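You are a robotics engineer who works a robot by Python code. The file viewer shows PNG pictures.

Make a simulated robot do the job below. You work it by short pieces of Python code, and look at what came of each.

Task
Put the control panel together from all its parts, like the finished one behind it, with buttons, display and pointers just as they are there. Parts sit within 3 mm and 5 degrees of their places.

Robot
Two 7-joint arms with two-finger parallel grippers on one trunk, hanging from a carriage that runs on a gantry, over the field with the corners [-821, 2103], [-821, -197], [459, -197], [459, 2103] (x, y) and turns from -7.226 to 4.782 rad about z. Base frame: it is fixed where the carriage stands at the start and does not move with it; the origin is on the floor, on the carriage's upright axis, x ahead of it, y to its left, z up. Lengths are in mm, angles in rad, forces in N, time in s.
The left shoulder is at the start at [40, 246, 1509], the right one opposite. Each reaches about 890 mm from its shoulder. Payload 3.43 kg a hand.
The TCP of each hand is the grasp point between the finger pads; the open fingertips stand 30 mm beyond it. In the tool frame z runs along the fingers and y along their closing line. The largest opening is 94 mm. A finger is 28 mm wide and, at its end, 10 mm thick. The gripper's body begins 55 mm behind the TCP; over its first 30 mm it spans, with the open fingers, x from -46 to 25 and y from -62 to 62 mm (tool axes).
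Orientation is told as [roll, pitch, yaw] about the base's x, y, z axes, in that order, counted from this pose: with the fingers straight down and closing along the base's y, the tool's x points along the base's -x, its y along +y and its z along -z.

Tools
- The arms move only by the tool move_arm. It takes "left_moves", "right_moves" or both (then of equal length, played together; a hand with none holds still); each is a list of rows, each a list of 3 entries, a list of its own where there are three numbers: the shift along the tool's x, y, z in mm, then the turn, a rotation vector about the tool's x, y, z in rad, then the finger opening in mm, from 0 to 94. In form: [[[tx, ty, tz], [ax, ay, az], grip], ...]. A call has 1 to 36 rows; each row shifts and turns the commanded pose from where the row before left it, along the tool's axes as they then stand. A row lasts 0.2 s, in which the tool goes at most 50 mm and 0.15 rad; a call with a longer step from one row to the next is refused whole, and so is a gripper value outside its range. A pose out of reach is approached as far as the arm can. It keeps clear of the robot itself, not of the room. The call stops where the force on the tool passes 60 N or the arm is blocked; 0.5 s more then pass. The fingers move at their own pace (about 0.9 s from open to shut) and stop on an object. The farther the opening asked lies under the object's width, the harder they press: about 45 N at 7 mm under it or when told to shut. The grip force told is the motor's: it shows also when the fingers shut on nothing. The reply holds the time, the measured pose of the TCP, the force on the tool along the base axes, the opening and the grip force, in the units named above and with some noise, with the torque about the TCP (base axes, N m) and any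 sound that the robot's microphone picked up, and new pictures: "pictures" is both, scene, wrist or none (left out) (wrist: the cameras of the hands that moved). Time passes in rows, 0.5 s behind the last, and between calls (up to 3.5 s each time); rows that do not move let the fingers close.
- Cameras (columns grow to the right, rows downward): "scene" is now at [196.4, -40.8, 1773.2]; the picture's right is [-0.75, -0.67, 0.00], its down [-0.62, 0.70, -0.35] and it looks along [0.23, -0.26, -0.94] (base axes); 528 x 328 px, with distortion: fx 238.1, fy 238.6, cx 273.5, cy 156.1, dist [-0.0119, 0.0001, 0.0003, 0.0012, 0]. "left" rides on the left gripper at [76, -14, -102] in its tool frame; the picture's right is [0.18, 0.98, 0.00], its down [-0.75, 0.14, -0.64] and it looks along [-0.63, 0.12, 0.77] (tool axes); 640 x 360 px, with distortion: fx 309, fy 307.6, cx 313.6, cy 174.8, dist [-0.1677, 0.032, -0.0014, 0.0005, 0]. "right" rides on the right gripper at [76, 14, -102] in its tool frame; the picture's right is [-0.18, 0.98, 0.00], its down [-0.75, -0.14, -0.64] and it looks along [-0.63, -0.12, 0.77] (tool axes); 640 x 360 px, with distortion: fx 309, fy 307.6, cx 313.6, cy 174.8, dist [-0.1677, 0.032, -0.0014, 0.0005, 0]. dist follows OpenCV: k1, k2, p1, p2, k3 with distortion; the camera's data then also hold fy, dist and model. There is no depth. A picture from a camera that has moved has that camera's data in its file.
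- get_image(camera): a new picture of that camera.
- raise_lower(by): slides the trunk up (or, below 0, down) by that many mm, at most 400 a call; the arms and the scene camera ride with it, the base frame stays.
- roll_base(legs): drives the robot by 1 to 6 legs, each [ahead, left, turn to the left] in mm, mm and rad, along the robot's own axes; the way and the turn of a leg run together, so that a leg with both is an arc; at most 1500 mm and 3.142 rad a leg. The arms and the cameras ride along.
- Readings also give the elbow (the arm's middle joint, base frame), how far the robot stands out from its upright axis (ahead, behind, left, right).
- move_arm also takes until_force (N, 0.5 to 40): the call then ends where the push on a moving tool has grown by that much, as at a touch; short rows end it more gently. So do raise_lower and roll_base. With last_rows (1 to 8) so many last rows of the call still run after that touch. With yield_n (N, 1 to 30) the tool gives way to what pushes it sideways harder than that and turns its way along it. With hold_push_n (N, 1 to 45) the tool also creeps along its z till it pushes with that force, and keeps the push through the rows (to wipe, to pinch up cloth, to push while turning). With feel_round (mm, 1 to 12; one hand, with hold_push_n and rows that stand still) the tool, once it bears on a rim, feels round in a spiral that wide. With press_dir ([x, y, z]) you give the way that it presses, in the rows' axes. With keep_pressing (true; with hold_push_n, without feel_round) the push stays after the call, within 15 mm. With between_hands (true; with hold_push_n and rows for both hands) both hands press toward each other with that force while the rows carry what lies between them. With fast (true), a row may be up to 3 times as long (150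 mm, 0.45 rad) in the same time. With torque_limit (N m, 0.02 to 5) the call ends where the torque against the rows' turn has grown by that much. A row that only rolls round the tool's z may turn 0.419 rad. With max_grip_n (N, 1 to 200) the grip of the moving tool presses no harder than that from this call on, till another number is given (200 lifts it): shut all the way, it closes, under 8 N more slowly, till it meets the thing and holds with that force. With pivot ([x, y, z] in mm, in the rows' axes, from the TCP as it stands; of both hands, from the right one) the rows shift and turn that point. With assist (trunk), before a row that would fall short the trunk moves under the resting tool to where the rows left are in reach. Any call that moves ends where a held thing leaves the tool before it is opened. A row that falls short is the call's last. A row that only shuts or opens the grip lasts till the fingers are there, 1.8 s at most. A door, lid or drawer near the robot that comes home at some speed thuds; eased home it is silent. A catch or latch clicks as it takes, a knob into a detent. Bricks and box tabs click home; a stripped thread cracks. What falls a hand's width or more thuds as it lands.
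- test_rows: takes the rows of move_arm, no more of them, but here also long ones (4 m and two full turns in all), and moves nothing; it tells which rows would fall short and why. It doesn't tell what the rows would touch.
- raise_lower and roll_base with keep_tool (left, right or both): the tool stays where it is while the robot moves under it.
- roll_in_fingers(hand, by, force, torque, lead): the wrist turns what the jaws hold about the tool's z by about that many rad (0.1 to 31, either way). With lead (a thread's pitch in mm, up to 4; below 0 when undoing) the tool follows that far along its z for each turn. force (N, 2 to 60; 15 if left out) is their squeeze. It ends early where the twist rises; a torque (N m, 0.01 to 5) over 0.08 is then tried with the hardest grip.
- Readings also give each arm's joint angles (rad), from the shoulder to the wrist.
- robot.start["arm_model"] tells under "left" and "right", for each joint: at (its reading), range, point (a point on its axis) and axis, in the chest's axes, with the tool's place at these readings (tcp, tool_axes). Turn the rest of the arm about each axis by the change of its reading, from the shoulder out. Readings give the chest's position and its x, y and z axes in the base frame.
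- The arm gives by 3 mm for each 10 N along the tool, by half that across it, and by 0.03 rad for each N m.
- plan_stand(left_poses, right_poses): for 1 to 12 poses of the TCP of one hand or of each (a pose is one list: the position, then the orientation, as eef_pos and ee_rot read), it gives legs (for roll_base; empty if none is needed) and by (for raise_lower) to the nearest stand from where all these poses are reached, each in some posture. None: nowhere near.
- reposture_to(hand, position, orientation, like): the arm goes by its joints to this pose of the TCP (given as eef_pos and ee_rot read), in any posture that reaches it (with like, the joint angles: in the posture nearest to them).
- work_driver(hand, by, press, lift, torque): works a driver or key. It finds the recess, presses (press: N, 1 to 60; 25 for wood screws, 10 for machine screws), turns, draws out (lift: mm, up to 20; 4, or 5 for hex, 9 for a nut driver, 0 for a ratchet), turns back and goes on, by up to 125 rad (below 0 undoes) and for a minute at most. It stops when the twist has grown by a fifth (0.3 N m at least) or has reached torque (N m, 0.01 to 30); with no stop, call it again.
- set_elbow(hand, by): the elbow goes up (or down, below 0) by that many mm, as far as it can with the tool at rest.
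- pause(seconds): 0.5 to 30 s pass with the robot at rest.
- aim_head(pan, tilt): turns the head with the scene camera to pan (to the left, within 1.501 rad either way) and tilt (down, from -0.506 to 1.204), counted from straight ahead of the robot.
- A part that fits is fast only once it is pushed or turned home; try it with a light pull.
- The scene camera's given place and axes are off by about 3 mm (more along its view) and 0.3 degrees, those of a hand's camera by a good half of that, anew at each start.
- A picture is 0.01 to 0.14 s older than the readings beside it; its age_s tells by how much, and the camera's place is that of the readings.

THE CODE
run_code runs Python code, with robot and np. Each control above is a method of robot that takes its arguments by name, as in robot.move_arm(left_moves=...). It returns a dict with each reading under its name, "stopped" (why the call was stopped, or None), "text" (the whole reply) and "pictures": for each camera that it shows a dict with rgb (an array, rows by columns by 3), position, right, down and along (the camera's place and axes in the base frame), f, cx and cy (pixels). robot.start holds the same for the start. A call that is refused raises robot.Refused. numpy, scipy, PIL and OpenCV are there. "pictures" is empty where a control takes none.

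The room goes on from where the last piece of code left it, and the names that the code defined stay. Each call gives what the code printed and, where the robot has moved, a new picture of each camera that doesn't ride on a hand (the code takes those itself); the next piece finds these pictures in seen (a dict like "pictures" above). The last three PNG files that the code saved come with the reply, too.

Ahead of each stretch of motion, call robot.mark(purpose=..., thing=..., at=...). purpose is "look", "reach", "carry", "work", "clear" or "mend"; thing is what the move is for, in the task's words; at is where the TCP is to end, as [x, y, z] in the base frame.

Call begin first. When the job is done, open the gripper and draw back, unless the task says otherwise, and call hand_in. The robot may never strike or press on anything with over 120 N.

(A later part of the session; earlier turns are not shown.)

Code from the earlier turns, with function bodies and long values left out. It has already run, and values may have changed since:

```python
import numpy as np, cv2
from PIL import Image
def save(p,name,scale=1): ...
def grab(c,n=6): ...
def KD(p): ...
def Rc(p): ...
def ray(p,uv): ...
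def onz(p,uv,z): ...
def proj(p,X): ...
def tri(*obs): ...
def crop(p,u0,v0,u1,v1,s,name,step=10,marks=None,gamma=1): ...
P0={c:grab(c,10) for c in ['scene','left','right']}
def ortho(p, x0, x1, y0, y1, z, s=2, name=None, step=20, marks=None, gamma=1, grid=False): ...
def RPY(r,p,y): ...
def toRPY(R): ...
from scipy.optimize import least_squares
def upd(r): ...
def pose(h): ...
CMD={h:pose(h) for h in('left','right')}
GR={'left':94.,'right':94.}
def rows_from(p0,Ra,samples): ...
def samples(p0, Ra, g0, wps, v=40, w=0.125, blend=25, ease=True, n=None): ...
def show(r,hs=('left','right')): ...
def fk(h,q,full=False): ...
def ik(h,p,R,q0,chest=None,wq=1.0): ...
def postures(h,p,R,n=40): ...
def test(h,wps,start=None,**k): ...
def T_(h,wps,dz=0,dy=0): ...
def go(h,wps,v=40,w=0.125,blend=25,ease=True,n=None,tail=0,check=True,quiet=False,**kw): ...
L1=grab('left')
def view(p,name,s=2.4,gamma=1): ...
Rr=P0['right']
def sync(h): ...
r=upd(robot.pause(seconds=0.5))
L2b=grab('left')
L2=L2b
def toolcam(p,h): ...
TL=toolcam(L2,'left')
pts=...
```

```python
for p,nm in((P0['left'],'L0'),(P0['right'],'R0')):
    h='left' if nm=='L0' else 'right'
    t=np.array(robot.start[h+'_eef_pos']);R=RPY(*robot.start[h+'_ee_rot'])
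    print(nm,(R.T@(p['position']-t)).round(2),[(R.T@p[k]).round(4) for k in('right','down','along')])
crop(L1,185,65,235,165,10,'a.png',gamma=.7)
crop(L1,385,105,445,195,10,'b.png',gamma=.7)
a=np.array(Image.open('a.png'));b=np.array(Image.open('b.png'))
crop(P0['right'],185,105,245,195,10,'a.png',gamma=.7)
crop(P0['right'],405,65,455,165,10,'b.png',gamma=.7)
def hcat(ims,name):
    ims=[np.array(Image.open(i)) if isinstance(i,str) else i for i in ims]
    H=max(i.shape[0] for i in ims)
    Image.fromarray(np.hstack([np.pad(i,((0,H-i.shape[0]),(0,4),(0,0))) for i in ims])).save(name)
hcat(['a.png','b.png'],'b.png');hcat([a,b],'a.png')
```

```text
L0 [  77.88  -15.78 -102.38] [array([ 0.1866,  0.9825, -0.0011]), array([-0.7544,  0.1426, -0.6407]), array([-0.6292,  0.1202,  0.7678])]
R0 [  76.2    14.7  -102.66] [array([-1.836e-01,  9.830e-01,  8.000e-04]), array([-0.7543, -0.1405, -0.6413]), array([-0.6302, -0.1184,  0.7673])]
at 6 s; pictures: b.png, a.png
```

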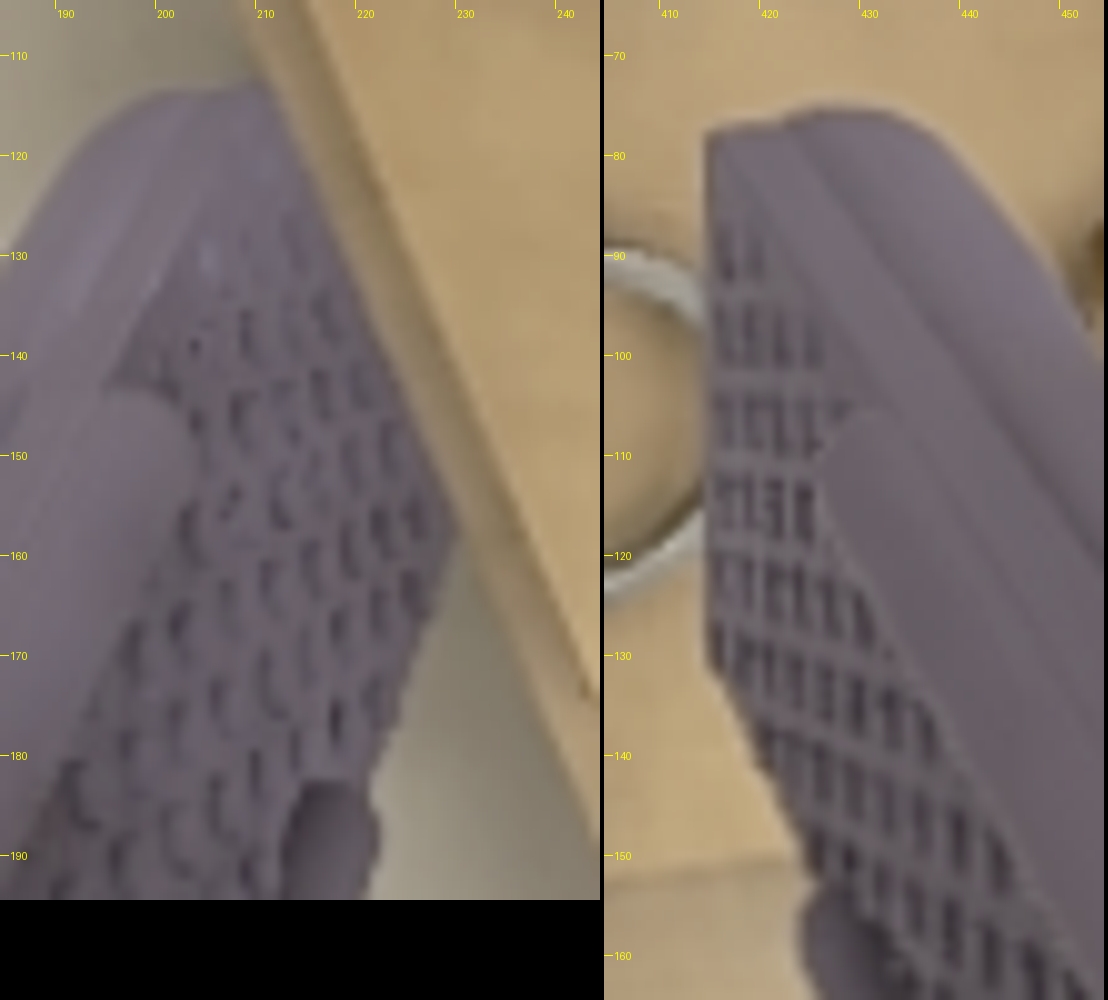

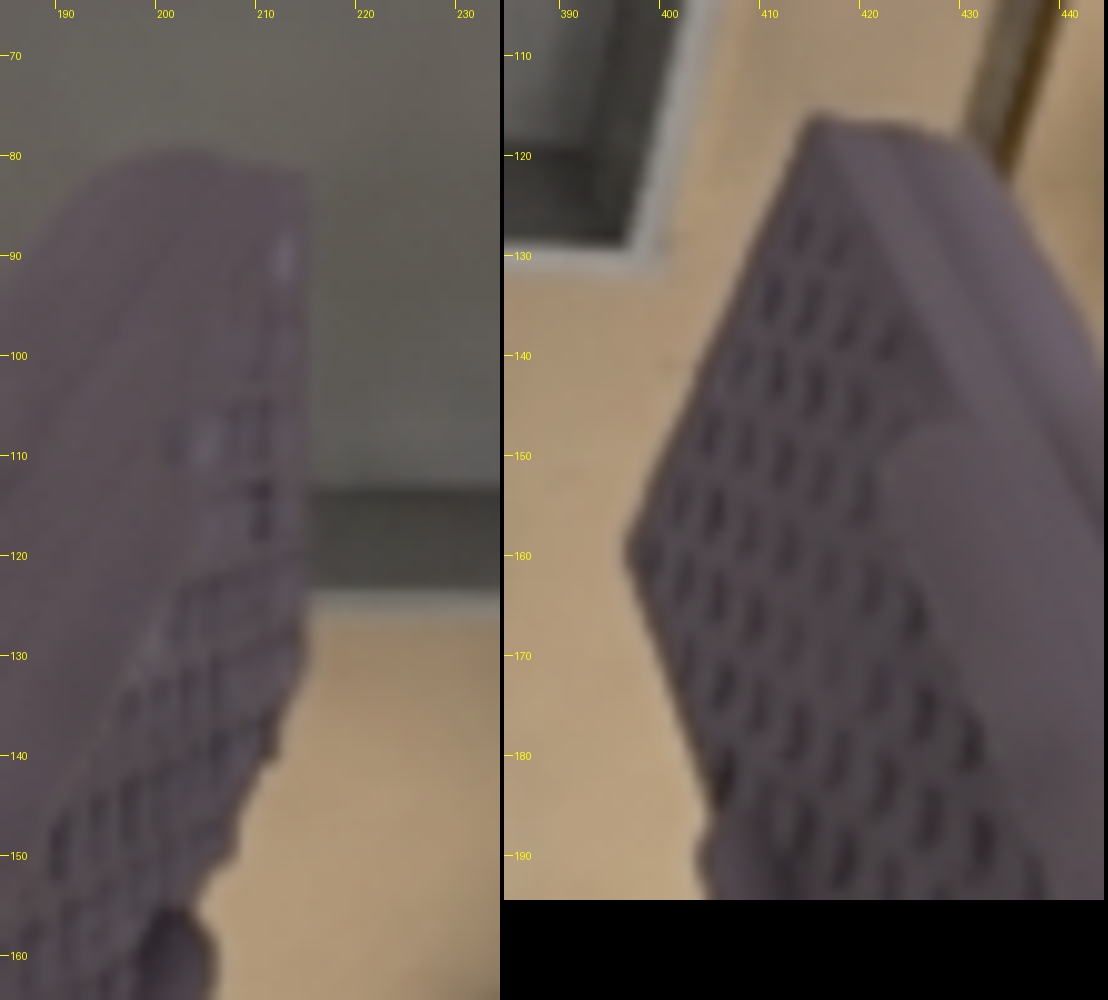

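```python
def mk(base,pos,Rm):
    q={k:base[k] for k in('f','fy','cx','cy','dist')};q['position']=np.array(pos,float);q['right'],q['down'],q['along']=Rm
    return q
RN={'left':np.array([[.185,.9827,-.001],[-.7545,.1415,-.6408],[-.6295,.1195,.7678]]),
    'right':np.array([[-.185,.9827,.001],[-.7545,-.1415,-.6408],[-.6295,-.1195,.7678]])}
FO={'left':[((14,-47),(215.4,81.8)),((-14,-47),(215.3,132.5)),((14,47),(415,115.7)),((-14,47),(396.4,159.5)),((14,-35.05),(241.3,85.7)),((14,35.05),(392.2,111.5)),((-14,35.05),(375.3,156.5))],
    'right':[((14,-47.05),(211,112.7)),((-14,-47.05),(230.3,157.5)),((14,47.05),(414.6,77.6)),((-14,47.05),(414.7,130.8))]}
for h in FO:
    for free in (0,1):
        def f(x):
            c=mk(P0[h],x[:3],RN[h])
            return np.concatenate([proj(c,(a[0]*(1+free*x[4]),a[1]+free*np.sign(a[1])*x[3],30))-uv for a,uv in FO[h]]+[[.5*x[3],5*x[4]]])
        s=least_squares(f,[76,0,-102,0,0]);print(h,s.x.round(2),s.fun.round(1))
```

```text
left [ 74.27 -14.06 -99.05   0.     0.  ] [ 0.2 -0.7  0.2  0.8  0.4 -0.4 -0.7  1.3  0.7 -0.7 -0.  -0.8 -0.9  0.9
  0.   0. ]
left [ 7.4980e+01 -1.4190e+01 -1.0055e+02  6.1000e-01 -3.0000e-02] [-0.   0.   0.  -0.4  0.2  0.2 -0.2  0.3  0.1 -0.1  0.1 -0.  -0.2 -0.1
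  0.3 -0.1]
right [ 71.94  13.21 -97.61   0.     0.  ] [-0.2 -0.4  0.6  1.3 -0.  -0.5 -0.3 -0.2  0.   0. ]
right [ 7.186e+01  1.321e+01 -9.755e+01  4.000e-02 -2.000e-02] [-0.1  0.   0.3  0.8  0.1  0.  -0.2 -0.8  0.  -0.1]
at 6 s; pictures: none, as the robot has not moved
```

```python
CT={'left':np.array([75.0,-14.2,-100.5]),'right':np.array([72.7,13.4,-99.0])}
LOG=[]
def cal(p,h,t=None,R=None):
    if t is None: t,R=pose(h)
    q=dict(p);q['raw']=(p['position'],Rc(p));q['t']=np.array(t,float);q['R']=R;q['h']=h
    q['position']=t+R@CT[h]
    q['right'],q['down'],q['along']=(R@RN[h].T).T
    LOG.append((h,R.T@(p['position']-t)))
    return q
def shot(h,n=6): return cal(grab(h,n),h)
L1c=cal(L1,'left',np.array([261.7,-10.2,1015.4]),RPY(-.005,-.001,-.147));L2c=cal(L2,'left')
R0c=cal(P0['right'],'right',np.array(robot.start['right_eef_pos']),RPY(*robot.start['right_ee_rot']))
print(LOG)
print('E2',tri((L1c,(245.3,210)),(L2c,(301,114.2))),tri((L1c,(245.3,210)),(L2c,(301,114.2)),(R0c,(634.5,148.3))))
print('E1',tri((L1c,(284.8,177.6)),(L2c,(405.7,40.8))))
print('H1',tri((L1c,(328.2,169.6)),(L2c,(474.3,42.3))))
print('chip3',tri((L1c,(233.7,185.2)),(L2c,(288.5,58.3))))
print('cap',tri((L1c,(271,217)),(L2c,(344,134))))
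print('far right corner',tri((L1c,(20.3,125.3)),(R0c,(548.4,106.3))))
print('far right boss',tri((L1c,(37.3,101.3)),(R0c,(559,86.5))))
print('near right boss',tri((L1c,(6,39.5)),(R0c,(570.5,44.3))))
print('shaft1 top',tri((L1c,(58.3,172.5)),(R0c,(543.8,141.3))),'collar',tri((L1c,(68.3,161.3)),(R0c,(537,132.5))))
```

```text
[('left', array([  75.18115553,  -16.40896995, -102.0944639 ])), ('left', array([  75.55844144,  -15.54129329, -100.74735793])), ('right', array([  76.19736187,   14.70266893, -102.66159735]))]
E2 (array([459.8, -85.9, 858.8]), [np.float64(0.3), np.float64(0.6)]) (array([456.1, -85.4, 864. ]), [np.float64(1.3), np.float64(2.2), np.float64(0.6)])
E1 (array([401.2, -36.2, 863.7]), [np.float64(0.1), np.float64(0.2)])
H1 (array([393.8,  10.2, 856.6]), [np.float64(0.1), np.float64(0.2)])
chip3 (array([428. , -98.2, 849. ]), [np.float64(0.0), np.float64(0.0)])
cap (array([469.9, -54.9, 859.7]), [np.float64(0.4), np.float64(0.7)])
far right corner (array([ 330.6, -313.7,  879.7]), [np.float64(1.3), np.float64(0.9)])
far right boss (array([ 310. , -291.6,  864.5]), [np.float64(0.3), np.float64(0.2)])
near right boss (array([ 246.4, -291.6,  866. ]), [np.float64(0.5), np.float64(0.3)])
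shaft1 top (array([ 396.7, -301.2,  876.5]), [np.float64(1.2), np.float64(0.9)]) collar (array([ 395.4, -300.8,  854.9]), [np.float64(0.2), np.float64(0.2)])
at 6 s; pictures: none, as the robot has not moved
```

```python
sync('left')
r=go('left',[((455,-87.5,908),RPY(0.055,0,0),28),((456,-87,896),RPY(0.055,0,0),28)],v=15,blend=6,tail=1)
L3=shot('left')
crop(L3,230,40,400,200,7,'a.png',gamma=.7)
```

```text
NOT MOVED: left hand would fall short: row 3 (row 3: the arm would meet the robot's body; short by 7.0 mm and 0.0 rad; the last pose is in reach with the trunk moved by -100.0 mm; with assist the robot looks for a place from which the rows are in reach)
at 6 s; pictures: scene, a.png
```

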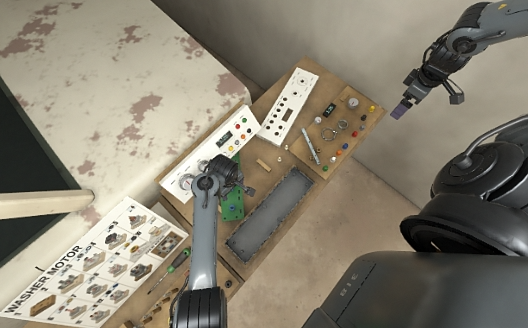

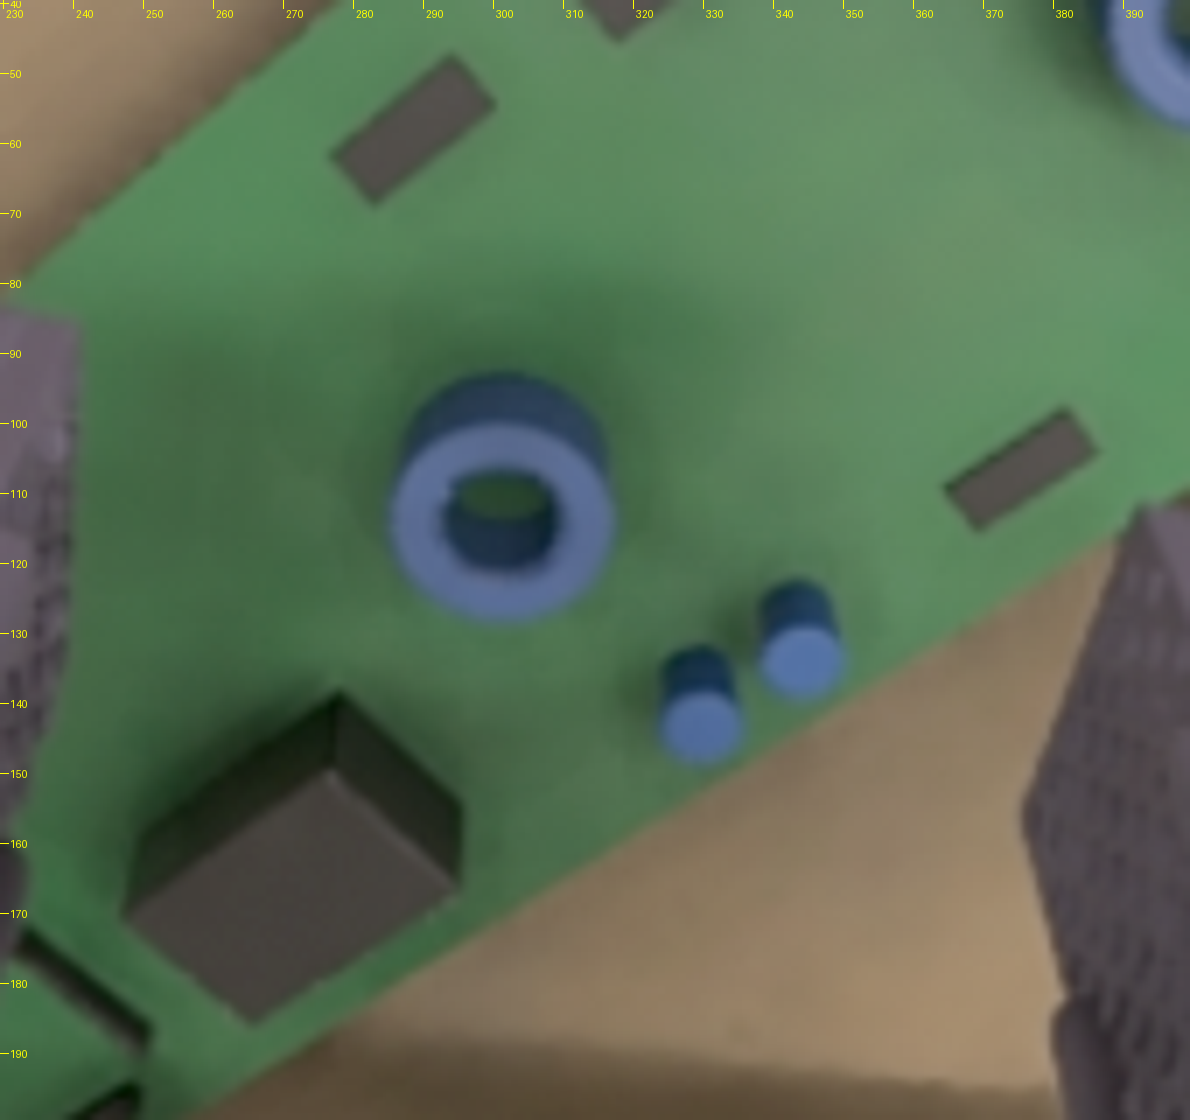

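```python
def T2(h,wps,d):
    p,R=CMD[h]
    sm=[(p+np.array(d)*k/3,R,94) for k in(1,2,3)]
    sm+=samples(p+np.array(d),R,94,[(np.array(w[0],float)+d,w[1],94) for w in wps],ease=False)
    return robot.test_rows(**{h+'_moves':rows_from(p,R,sm)})['text'][:130]
W=[((456,-87,900),RPY(.055,0,0)),((456,-87,878),RPY(.055,0,0)),((440,-80,915),RPY(0,0,0)),((340,-60,940),RPY(0,0,-.3)),((279,-61,930),RPY(0,0,-.86)),((279,-61,895),RPY(0,0,-.86))]
for d in [(0,0,0),(0,0,50),(0,0,100),(0,30,0),(0,40,50),(0,50,60),(-40,0,0),(-30,30,50)]:
    print(d,T2('left',W,np.array(d,float)))
```

```text
(0, 0, 0) every row is in reach
(0, 0, 50) every row is in reach
(0, 0, 100) every row is in reach
(0, 30, 0) every row is in reach
(0, 40, 50) every row is in reach
(0, 50, 60) every row is in reach
(-40, 0, 0) every row is in reach
(-30, 30, 50) every row is in reach
at 6 s; pictures: scene
```

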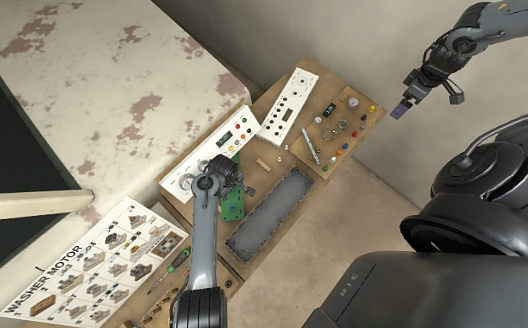

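```python
robot.mark(purpose='reach',thing='circuit board',at=[456,-87,882])
r=upd(robot.roll_base(legs=[[0,-35,0]],keep_tool='left'));show(r);print(r['robot x, y, heading'],r['chest position'])
sync('left');sync('right')
Lx=shot('left')
r=go('left',[((455,-87.5,908),RPY(0.055,0,0),28),((456,-87,896),RPY(0.055,0,0),28)],v=15,blend=6,tail=1)
L3=shot('left')
crop(L3,230,40,400,200,7,'a.png',gamma=.7)
```

```text
t=7.7 stopped=None
 left p=[438.3, -87.7, 935.3] rpy=[0.066, -0.004, -0.002] F=[-0.2, -0.5, -0.1] M=[-0.01, 0.03, -0.01] open=70.1 gf=0.0 q=[0.43, -0.16, -0.68, 0.98, -0.67, -1.41, 1.34]
 right p=[166.2, -663.3, 1148.3] rpy=[0.001, -0.001, 0.0] F=[0.2, 0.2, 0.6] M=[0.0, 0.03, 0.05] open=94.1 gf=0.1 q=[0.26, 2.09, -1.25, 1.97, -0.55, 0.17, 1.66]
[1.8, -37.5, 0.004] [-0.3, -36.6, 1508.7]
t=9.4 stopped=None
 left p=[456.2, -85.6, 895.8] rpy=[0.055, 0.0, 0.0] F=[-0.1, 0.8, -1.2] M=[-0.01, -0.01, 0.0] open=27.8 gf=0.1 q=[0.53, -0.19, -0.75, 0.71, -0.55, -1.22, 1.25]
 | left joints allow a turn about the tool's z of: [4.014, -0.524]
 rows 6 err [ 0.2  1.4 -0.2]
at 9 s; pictures: scene, a.png
```

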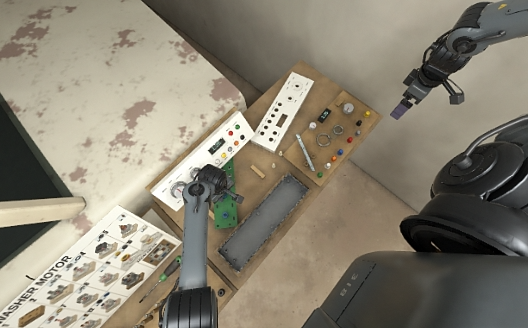

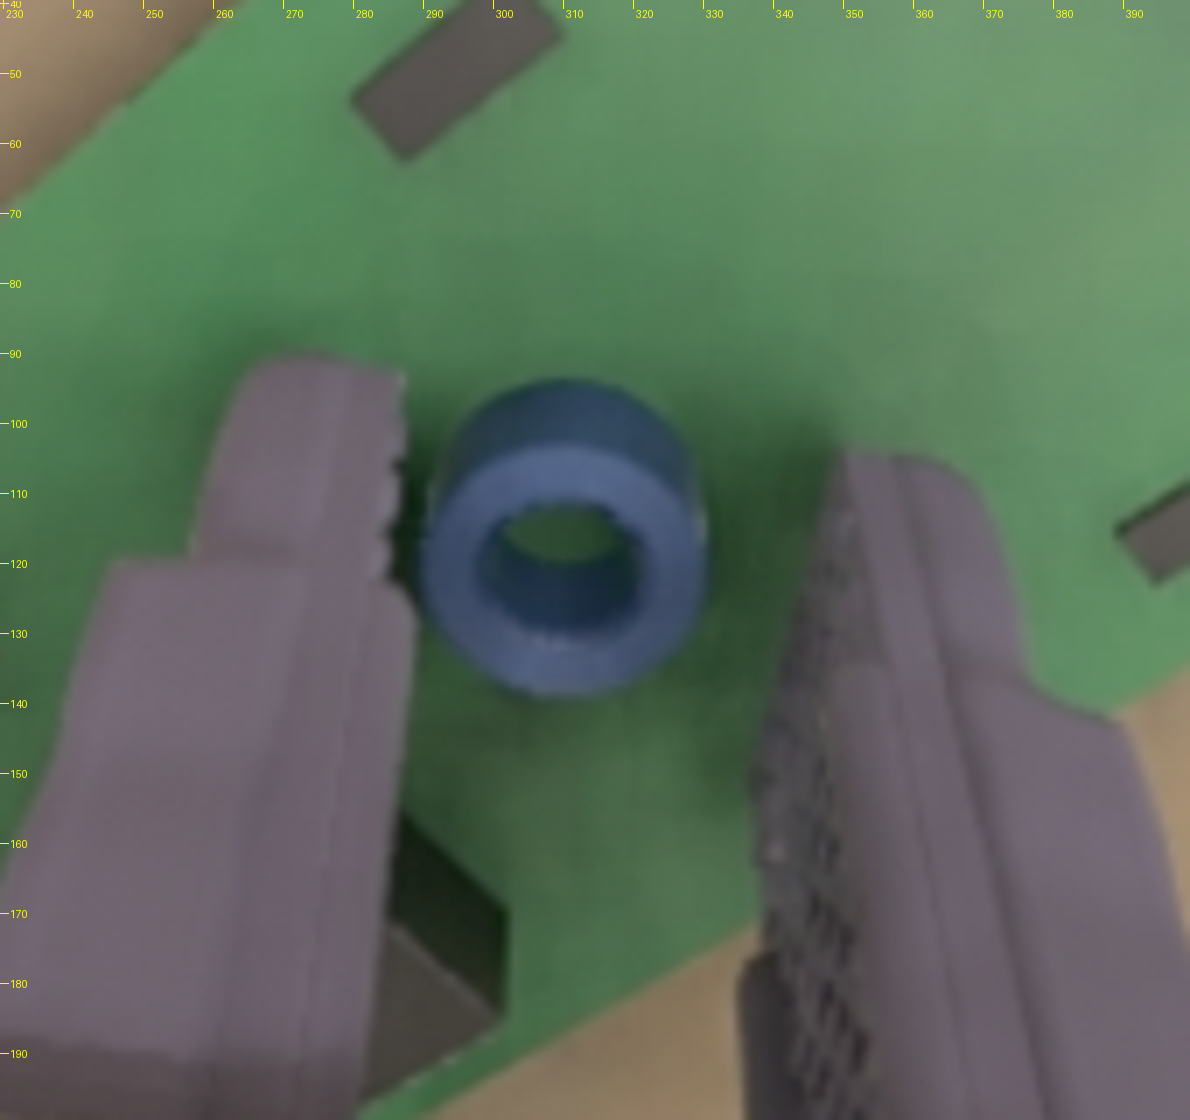

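```python
TC={h:mk(P0[h],CT[h],RN[h]) for h in CT}
for z in (32,34,36,38):
    a=onz(TC['left'],[(310.1,121),(289.7,119.5),(330.5,122)],z);print(z,a[0].round(1),np.linalg.norm(a[1]-a[2]).round(2))
for z in (860,862,864):
    a=onz(L2c,[(301,114.2),(284.8,113.5),(317.5,114.5)],z);b=onz(L3,(310.1,121),z);c=onz(L1c,(245.3,210),z);print(z,a[0].round(1),np.linalg.norm(a[1]-a[2]).round(2),b.round(1),c.round(1))
print(proj(TC['left'],[(14,14.5,30),(14,-14.5,30)]));print(LOG[-3:])
```

```text
32 [-0.1 -1.7 32. ] 20.01
34 [-1.3 -1.5 34. ] 20.31
36 [-2.4 -1.3 36. ] 20.62
38 [-3.5 -1.1 38. ] 20.92
860 [459.4 -85.8 860. ] 20.93 [458.5 -84.9 860. ] [458.1 -85.8 860. ]
862 [458.3 -86.  862. ] 20.69 [457.3 -85.2 862. ] [456.  -85.2 862. ]
864 [457.2 -86.3 864. ] 20.45 [456.2 -85.5 864. ] [453.8 -84.6 864. ]
[[349.71853446 102.92494283]
 [287.800022    92.27663803]]
[('left', array([  75.55844144,  -15.54129329, -100.74735793])), ('left', array([  75.55564145,  -15.49512719, -101.4458283 ])), ('left', array([  75.1       ,  -15.08811453, -100.68167062]))]
at 9 s; pictures: none, as the robot has not moved
```

```python
def rel(h,rows,quiet=False,**kw):
    # rows: list of (shift,turn,grip) in tool axes
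    rows=[[list(map(float,a)),list(map(float,b)),float(g)] for a,b,g in rows]
    r=upd(robot.move_arm(**{h+'_moves':rows},**kw));GR[h]=rows[-1][2];sync(h)
    if not quiet: show(r,(h,))
    return r
Z3=(0,0,0)
r=rel('left',[((0,-1.6,3),Z3,28),((0,0,4),Z3,28),((0,0,2),Z3,28)]+[((0,0,1),Z3,28)]*9,until_force=3)
L4=shot('left')
crop(L4,230,40,400,200,7,'a.png',gamma=.7)
```

```text
t=11.5 stopped=stopped in row 8 (left hand): the force on the tool changed by as much as was asked; the commanded pose now lies on the row's line, as far along as the tool got
 left p=[456.2, -87.0, 882.8] rpy=[0.055, 0.0, 0.0] F=[-0.2, -0.6, 0.3] M=[0.02, -0.01, -0.01] open=27.8 gf=0.0 q=[0.55, -0.22, -0.77, 0.63, -0.51, -1.16, 1.23]
 | left joints allow a turn about the tool's z of: [3.142, -0.349]
 | stopped in row 8 (left hand): the force on the tool changed by as much as was asked; the commanded pose now lies on the row's line, as far along as the tool got
at 12 s; pictures: scene, a.png
```

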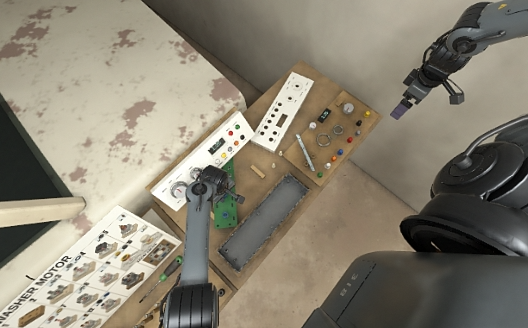

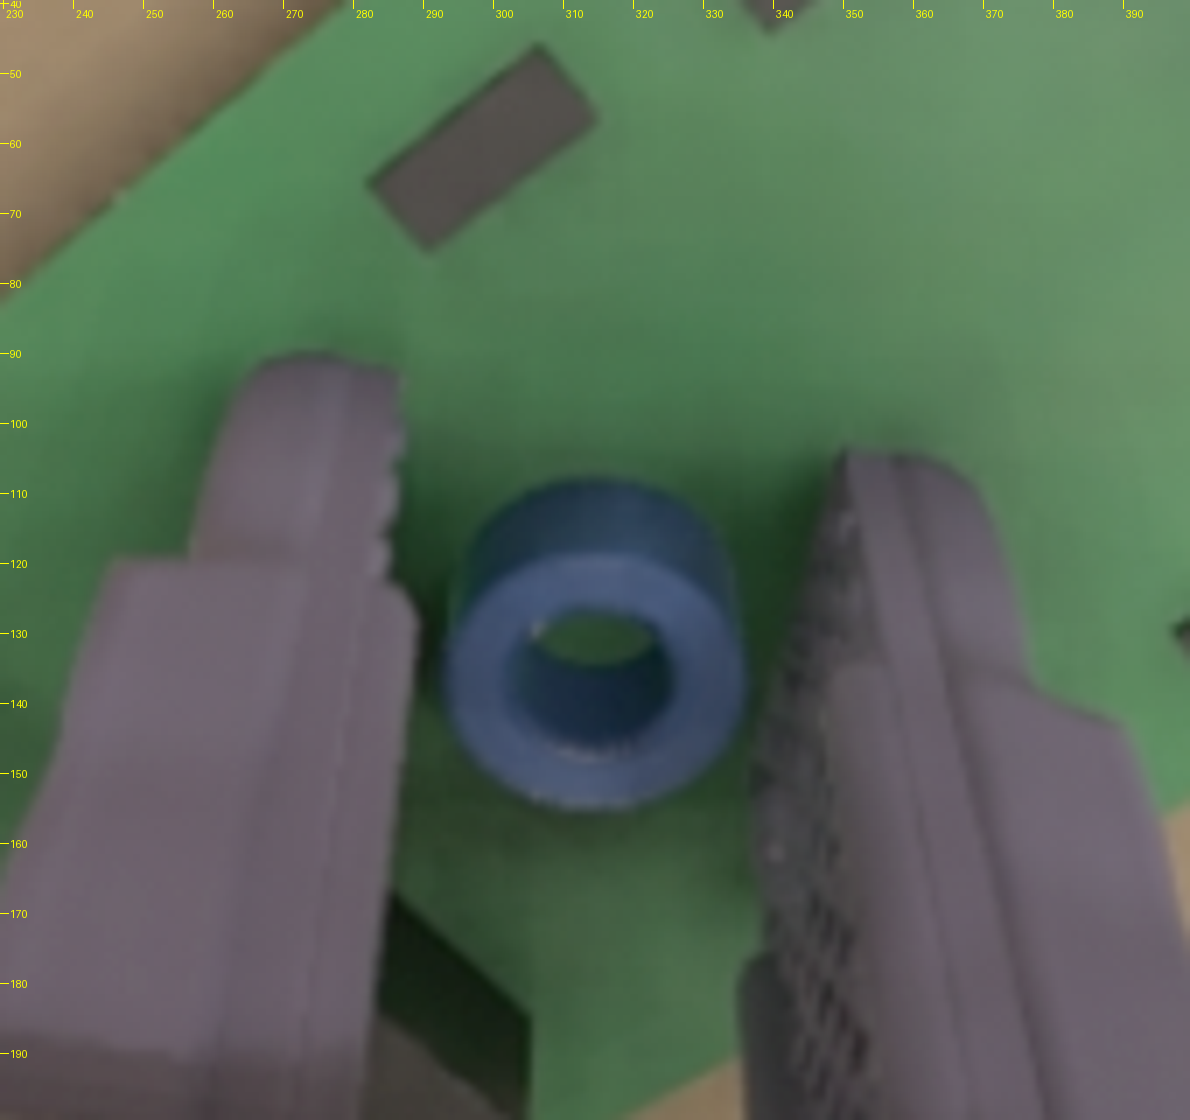

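```python
r=rel('left',[(Z3,Z3,0)])
L5=shot('left')
robot.mark(purpose='carry',thing='circuit board',at=[279,-61,898])
r=go('left',[((455,-86,890),RPY(.05,0,0),0),((448,-77,898),RPY(.03,0,-.05),0)],v=6,blend=3,tail=1)
L6=shot('left')
d=np.hstack([L5['rgb'][:240],]);crop(np.vstack([L5['rgb'][:240],L6['rgb'][:240]]),0,0,640,480,2,'a.png',step=40,gamma=.8)
```

```text
t=12.2 stopped=None
 left p=[456.3, -86.9, 882.8] rpy=[0.055, 0.0, 0.0] F=[-0.3, 0.6, 0.1] M=[0.04, -0.03, 0.01] open=19.0 gf=45.1 q=[0.55, -0.22, -0.77, 0.63, -0.51, -1.17, 1.23]
 | left joints allow a turn about the tool's z of: [3.142, -0.349]
t=14.0 stopped=None
 left p=[448.9, -77.8, 899.3] rpy=[0.031, 0.001, -0.046] F=[0.3, 0.0, -2.1] M=[0.04, 0.06, -0.01] open=19.0 gf=44.9 q=[0.48, -0.15, -0.72, 0.82, -0.62, -1.24, 1.25]
 | left joints allow a turn about the tool's z of: [5.934, -0.698]
 rows 7 err [ 0.9 -0.8  1.3]
at 14 s; pictures: scene, a.png
```

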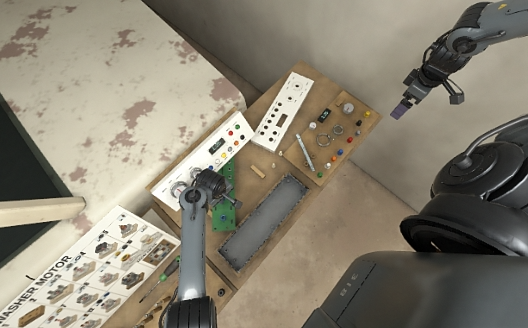

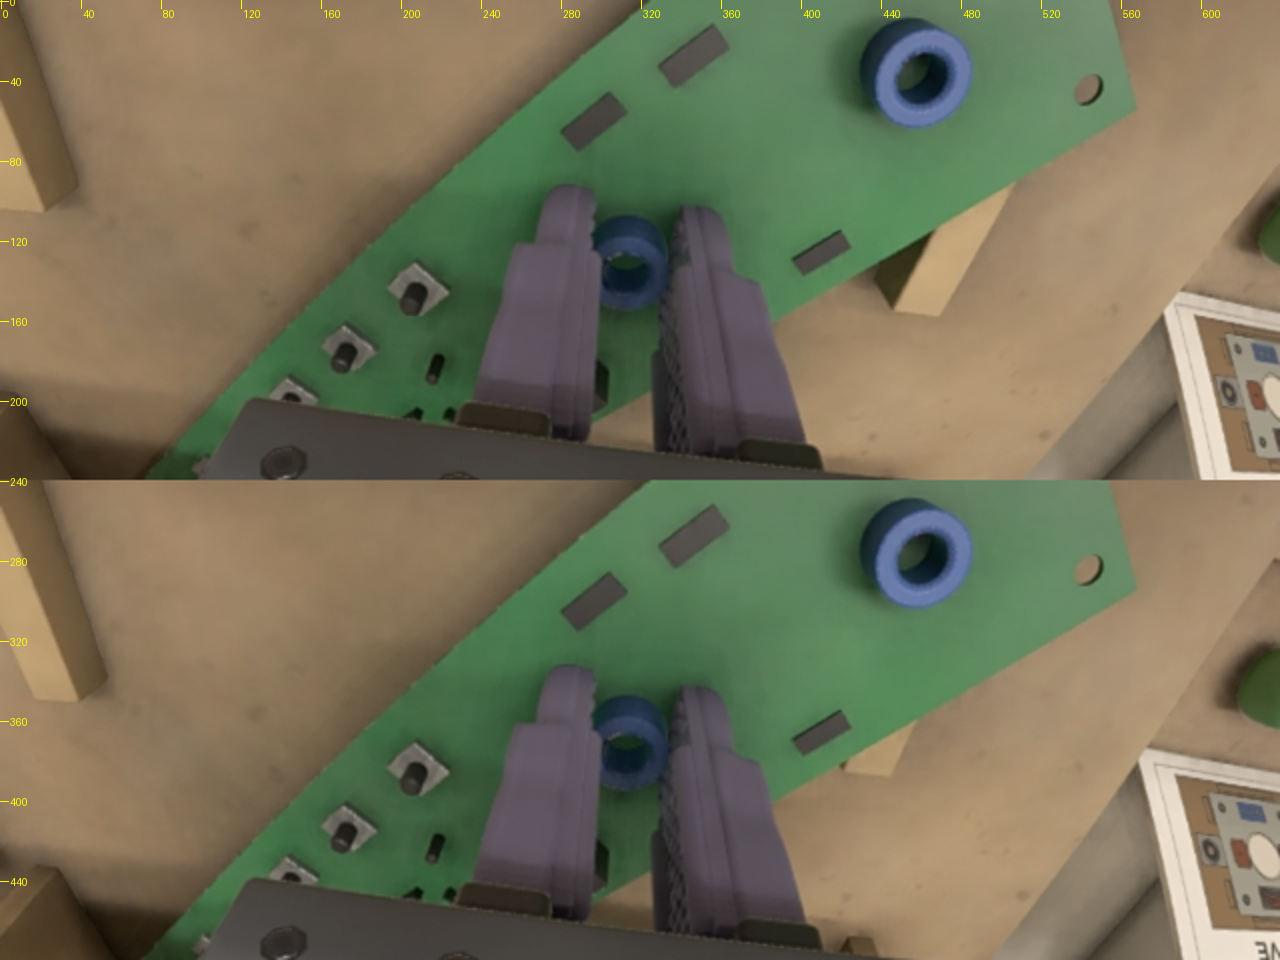

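```python
from scipy.ndimage import map_coordinates
def edgepts(p,a,b,n=30,half=4,ch=None):
    # subpixel edge points near the pixel line a-b
    img=p['rgb'].astype(float); a=np.array(a,float);b=np.array(b,float);d=(b-a)/np.linalg.norm(b-a);nr=np.array([-d[1],d[0]])
    s=np.arange(-half,half+.01,.25);out=[]
    for t in np.linspace(0,1,n):
        c=a+(b-a)*t
        prof=np.zeros((len(s),3))
        for o in(-1,0,1):
            q=c+d*o+s[:,None]*nr
            prof+=np.stack([map_coordinates(img[...,k],[q[:,1],q[:,0]],order=3,prefilter=False) for k in range(3)],1)
        g=np.gradient(prof,axis=0)
        g=np.linalg.norm(g,axis=1) if ch is None else np.maximum(g@np.array(ch,float),0)
        i=np.argmax(g);w=np.clip(g-.5*g[i],0,None);m=np.abs(s-s[i])<2
        out.append(c+nr*(w*s*m).sum()/max((w*m).sum(),1e-9))
    return np.array(out)
def linefit(X):
    X=np.array(X)[:,:2];keep=np.ones(len(X),bool)
    for _ in range(4):
        c=X[keep].mean(0);d=np.linalg.svd(X[keep]-c)[2][0];e=(X-c)@[-d[1],d[0]];keep=np.abs(e)<max(2.2*e[keep].std(),.05)
    if d@(X[-1]-X[0])<0:d=-d
    return c,d,e[keep].std()
def seg(p,cam,A,B,n=30,half=4,ch=None):
    # edge points along the 3D segment A-B as seen by cam
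    out=[];A=np.array(A,float);B=np.array(B,float)
    for t in np.linspace(0,1,n):
        c=proj(cam,A+(B-A)*t);c2=proj(cam,A+(B-A)*(t+.01));d=(c2-c)/np.linalg.norm(c2-c)
        out.append(edgepts(p,c,c+d*.01,1,half,ch)[0])
    return np.array(out)
T=TC['left']
a,b=onz(T,[(320,2),(82,230)],30);e1=onz(T,seg(L6,T,a,b,40,6,(1,-1,0)),30);e1b=onz(T,seg(L6,T,a,b,40,6,(-1,1,0)),30)
for e in(e1,e1b):
    c,d,s=linefit(e);print('near edge',c,np.arctan2(d[1],d[0]),s,c@[-d[1],d[0]])
a,b=onz(T,[(560,59),(460,118)],30)
for ch in((1,-1,0),(-1,1,0)):
    c,d,s=linefit(onz(T,seg(L6,T,a,b,30,5,ch),30));print('far edge',c,np.arctan2(d[1],d[0]),s,c@[-d[1],d[0]])
crop(L6,420,0,580,80,9,'a.png',gamma=.8)
crop(L6,130,115,240,215,10,'b.png',gamma=.8)
for z in(864,866):print(z,onz(L1c,[(384.8,54.3),(377,102),(175.5,23.5),(37.3,101.3),(6,39.5)],z).round(1))
for z in(879,881):print(z,onz(L1c,[(20.3,125.3),(400,132),(426.8,16)],z).round(1))
```

```text
near edge [-27.61717093 -78.1710671 ] -2.4301011543060738 0.032551054894105834 41.17287020989212
near edge [-38.24411875 -82.90981022] -2.446274569522232 0.37055992454600933 39.161976192460216
far edge [39.57681184 86.03535687] -2.426782405589953 0.1619346783238435 -39.03384242020513
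far edge [38.53399455 89.02596161] -2.4243979004524285 0.01795549372309917 -41.767281742745325
864 [[ 263.9   47.8  864. ]
 [ 307.7   48.   864. ]
 [ 242.6 -121.9  864. ]
 [ 309.9 -292.   864. ]
 [ 246.4 -293.6  864. ]]
866 [[ 263.2   47.3  866. ]
 [ 306.7   47.5  866. ]
 [ 242.1 -121.   866. ]
 [ 309.  -289.8  866. ]
 [ 246.  -291.4  866. ]]
879 [[ 329.5 -313.6  879. ]
 [ 329.    70.3  879. ]
 [ 227.7   70.9  879. ]]
881 [[ 328.3 -311.1  881. ]
 [ 327.8   69.6  881. ]
 [ 227.3   70.1  881. ]]
at 14 s; pictures: a.png, b.png
```

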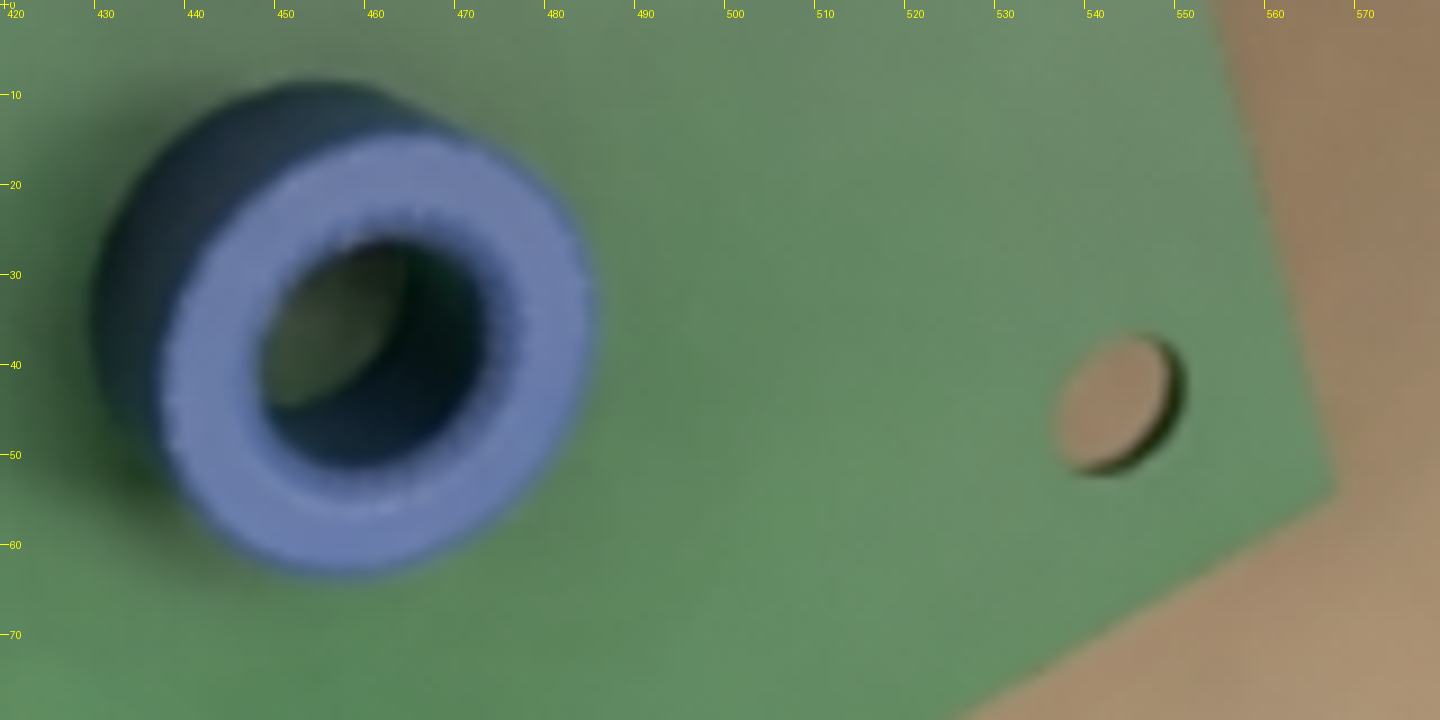

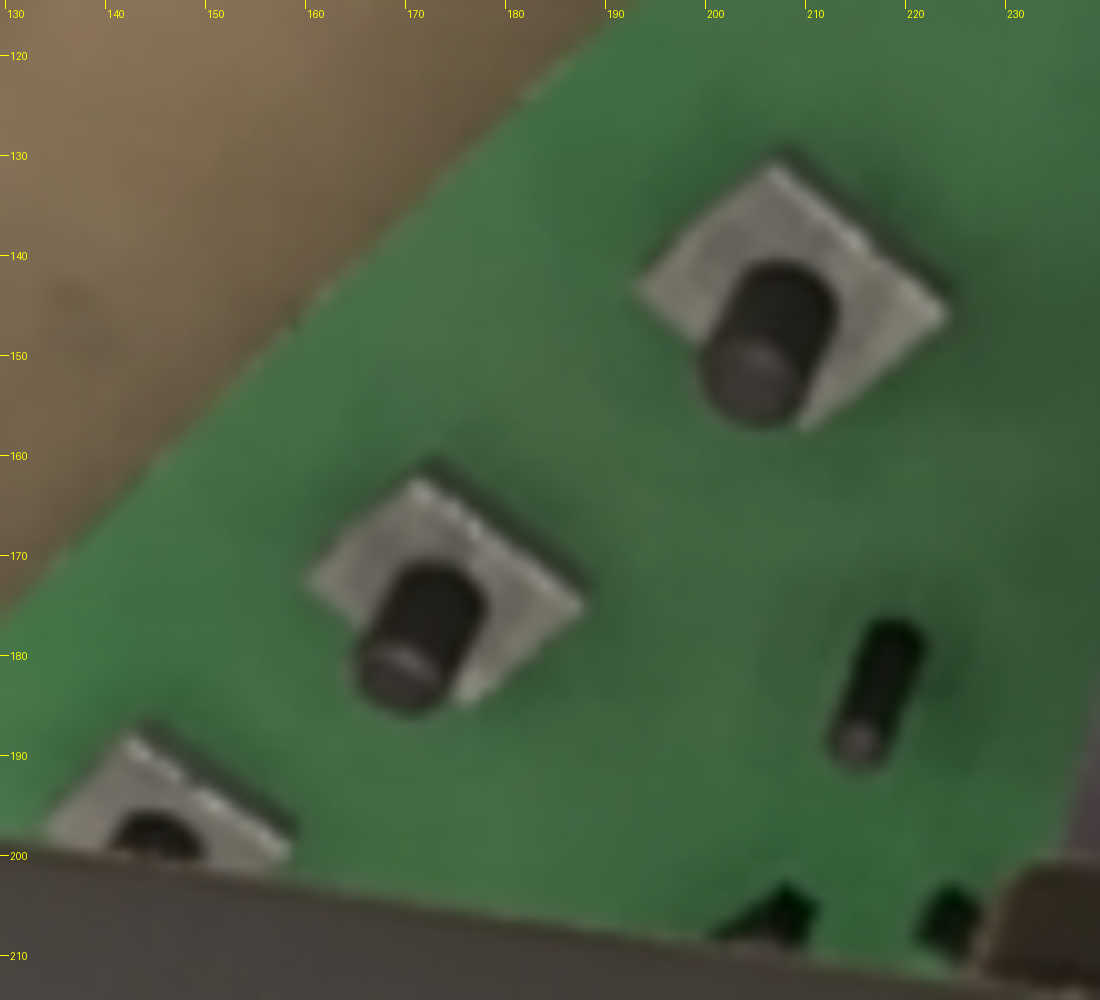

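```python
H1t=onz(T,(544,44.6),30);print(H1t,onz(T,(461.2,39),20),onz(T,(314.5,137),20))
Rf=RPY(0,0,-.855);tp=np.array([307.2,47.7,866])-Rf@H1t;print(tp)
sync('left')
r=go('left',[((432,-55,906),RPY(0,0,-.35),0),((415,-48,922),RPY(0,0,-.6),0),((375,-50,936),RPY(0,0,-.84),0),((tp[0]+6,tp[1],932),Rf,0),((tp[0],tp[1],919),Rf,0)],v=22,w=.08,blend=10,tail=1)
L7=shot('left')
crop(L7,0,0,640,240,2,'a.png',step=40,gamma=.7)
ortho(L7,200,380,-240,100,889,4.5,'b.png',20,gamma=.7)
```

```text
[62.29917608 93.90386058 30.        ] [55.26916648 48.55195508 20.        ] [-1.30210118  0.72270401 20.        ]
[277.22475038 -60.93059782 896.        ]
t=17.9 stopped=None
 left p=[276.2, -59.6, 919.0] rpy=[0.001, 0.002, -0.858] F=[-0.2, -0.6, -1.5] M=[0.09, 0.03, 0.0] open=19.0 gf=44.6 q=[0.15, 0.08, -0.85, 1.45, -1.11, -1.39, 1.08]
 | left joints allow a turn about the tool's z of: [5.411, -4.014]
 rows 18 err [-1.   1.3  0. ]
at 18 s; pictures: scene, a.png, b.png
```

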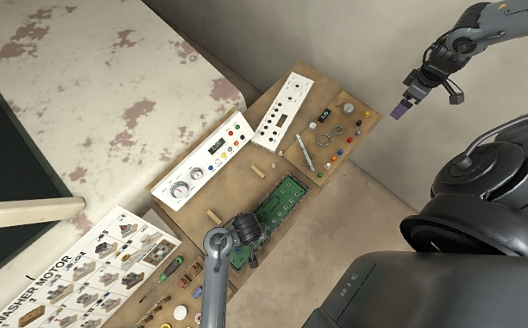

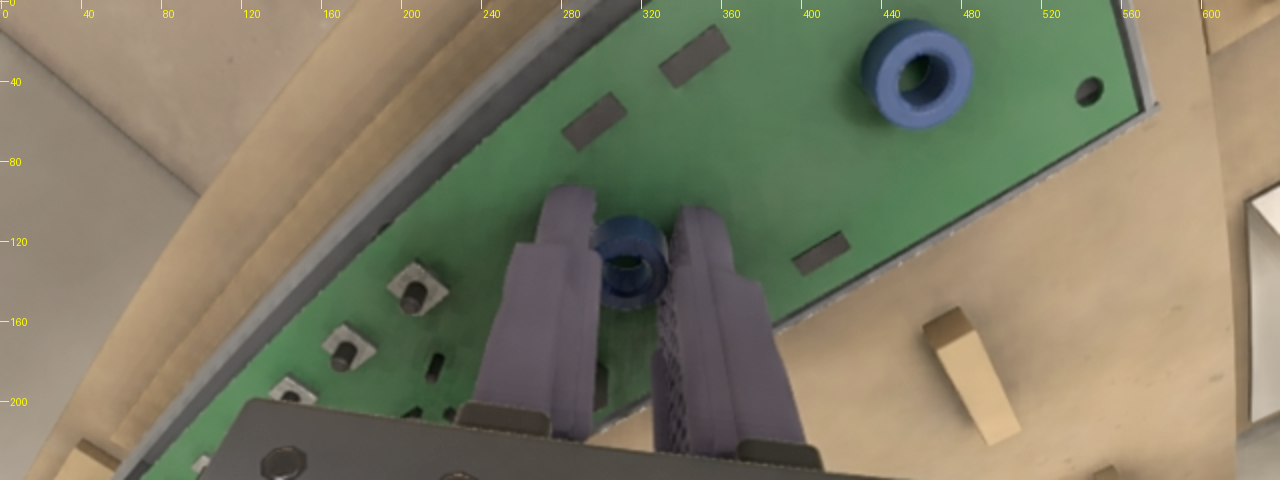

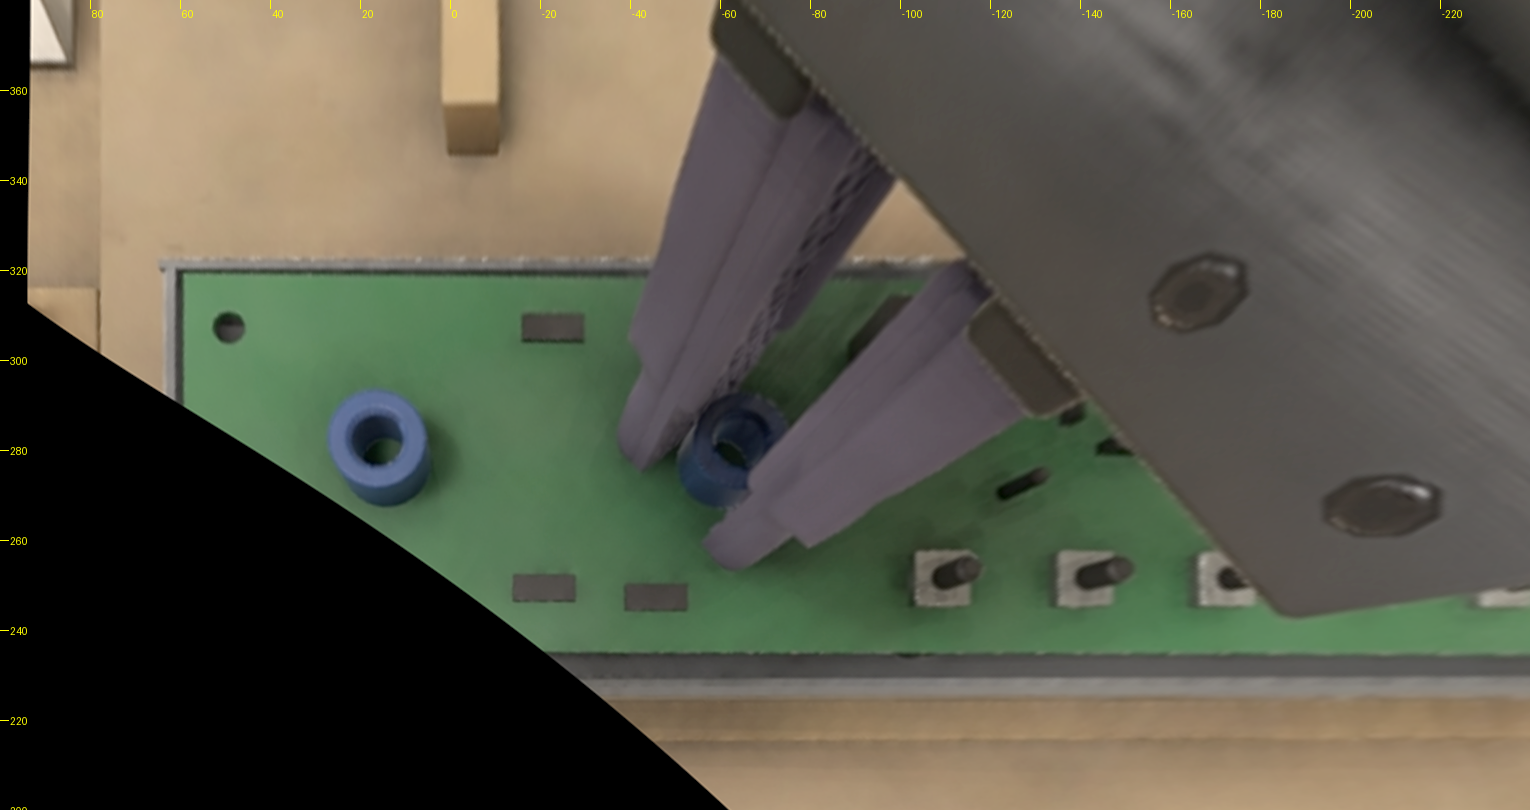

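```python
def wline(p,A,B,ch=None,n=30,half=3,cam=None):
    cam=cam or p;z=A[2]
    c,d,s=linefit(onz(cam,seg(p,cam,A,B,n,half,ch),z));return c,d,s
def xat(l,y): return l[0][0]+(y-l[0][1])*l[1][0]/l[1][1]
def yat(l,x): return l[0][1]+(x-l[0][0])*l[1][1]/l[1][0]
def prof(p,x0,x1,y0,y1,z,axis,s=8):
    o=ortho(p,x0,x1,y0,y1,z,s).astype(float)
    if axis=='x': v=o.mean(1);c=x1-(np.arange(len(v))+.5)/s
    else: v=o.mean(0);c=y1-(np.arange(len(v))+.5)/s
    g=np.linalg.norm(np.gradient(v,axis=0),axis=1);lum=np.gradient(v.sum(1))
    from scipy.signal import find_peaks
    pk,_=find_peaks(g,height=g.max()*.15)
    out=[]
    for i in pk:
        o_=.5*(g[i-1]-g[i+1])/(g[i-1]-2*g[i]+g[i+1]);out.append((round(float(c[i]-o_/s),2),int(np.sign(lum[i])*g[i]*s)))
    return out
for z in(880,):
  for nm,p in(('L7',L7),('L1',L1c)):
    print(nm,z)
    for y in(-40,-120,-200,-260): print(' near',y,prof(p,220,240,y-10,y+10,z,'x'))
    for y in(50,10,-30): print(' far',y,prof(p,318,335,y-10,y+10,z,'x'))
    print(' left',prof(p,300,320,58,78,z,'y'))
zb=pose('left')[0][2]-30
for y in(-40,-120,-200,-260): print('board near',y,prof(L7,230,240,y-10,y+10,zb,'x'))
for y in(40,10,-30): print('board far',y,prof(L7,312,322,y-10,y+10,zb,'x'))
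print('board end',prof(L7,295,315,54,64,zb,'y'))
crop(L7,525,25,590,70,18,'a.png',gamma=.6)
```

```text
L7 880
 near -40 [(236.26, -90), (235.28, 20), (229.9, 61), (226.28, -21), (225.05, -37)]
 near -120 [(236.07, -57), (235.12, 18), (230.17, 83), (228.25, 15), (226.27, -29), (225.37, -26), (224.49, 31)]
 near -200 [(235.87, -53), (234.48, 12), (230.33, 61), (228.4, 10), (226.02, -17), (225.76, -17)]
 near -260 [(237.26, 8), (235.77, -51), (234.07, 8), (230.48, 55), (228.44, 17), (225.7, -15)]
 far 50 [(329.7, -37), (327.46, -132), (326.18, 102)]
 far 10 [(329.56, -25), (327.36, -103), (325.85, 76)]
 far -30 [(330.42, 16), (329.3, -27), (327.32, -69), (325.47, 56)]
 left [(69.12, 34), (68.21, -56), (66.18, -160), (64.1, 132)]
L1 880
 near -40 [(228.73, 35), (223.42, 25), (222.61, -166)]
 near -120 [(233.95, -15), (228.99, 48), (227.11, -15), (221.26, -97)]
 near -200 [(229.06, 49), (227.15, -12), (225.02, -17), (224.87, -16), (222.4, -20), (220.98, 29)]
 near -260 [(229.23, 57), (227.19, -14), (225.43, -8), (222.42, -26), (221.03, 12)]
 far 50 [(328.12, 28), (326.09, -93)]
 far 10 [(329.28, 25), (326.3, -63)]
 far -30 [(328.74, 43), (326.0, -53)]
 left [(70.14, -12), (69.71, 12), (66.69, -83), (60.45, 12)]
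board near -40 [(234.98, -96), (234.08, 21)]
board near -120 [(235.78, 8), (234.85, -52), (233.83, 12), (232.8, 14)]
board near -200 [(234.55, -56), (233.32, 12)]
board near -260 [(235.83, 10), (234.42, -67)]
board far 40 [(320.29, -133), (319.07, 105)]
board far 10 [(320.22, -110), (318.81, 82)]
board far -30 [(320.18, -73), (318.43, 58)]
board end [(63.02, -58), (61.12, -170), (59.17, 141)]
at 18 s; pictures: a.png
```

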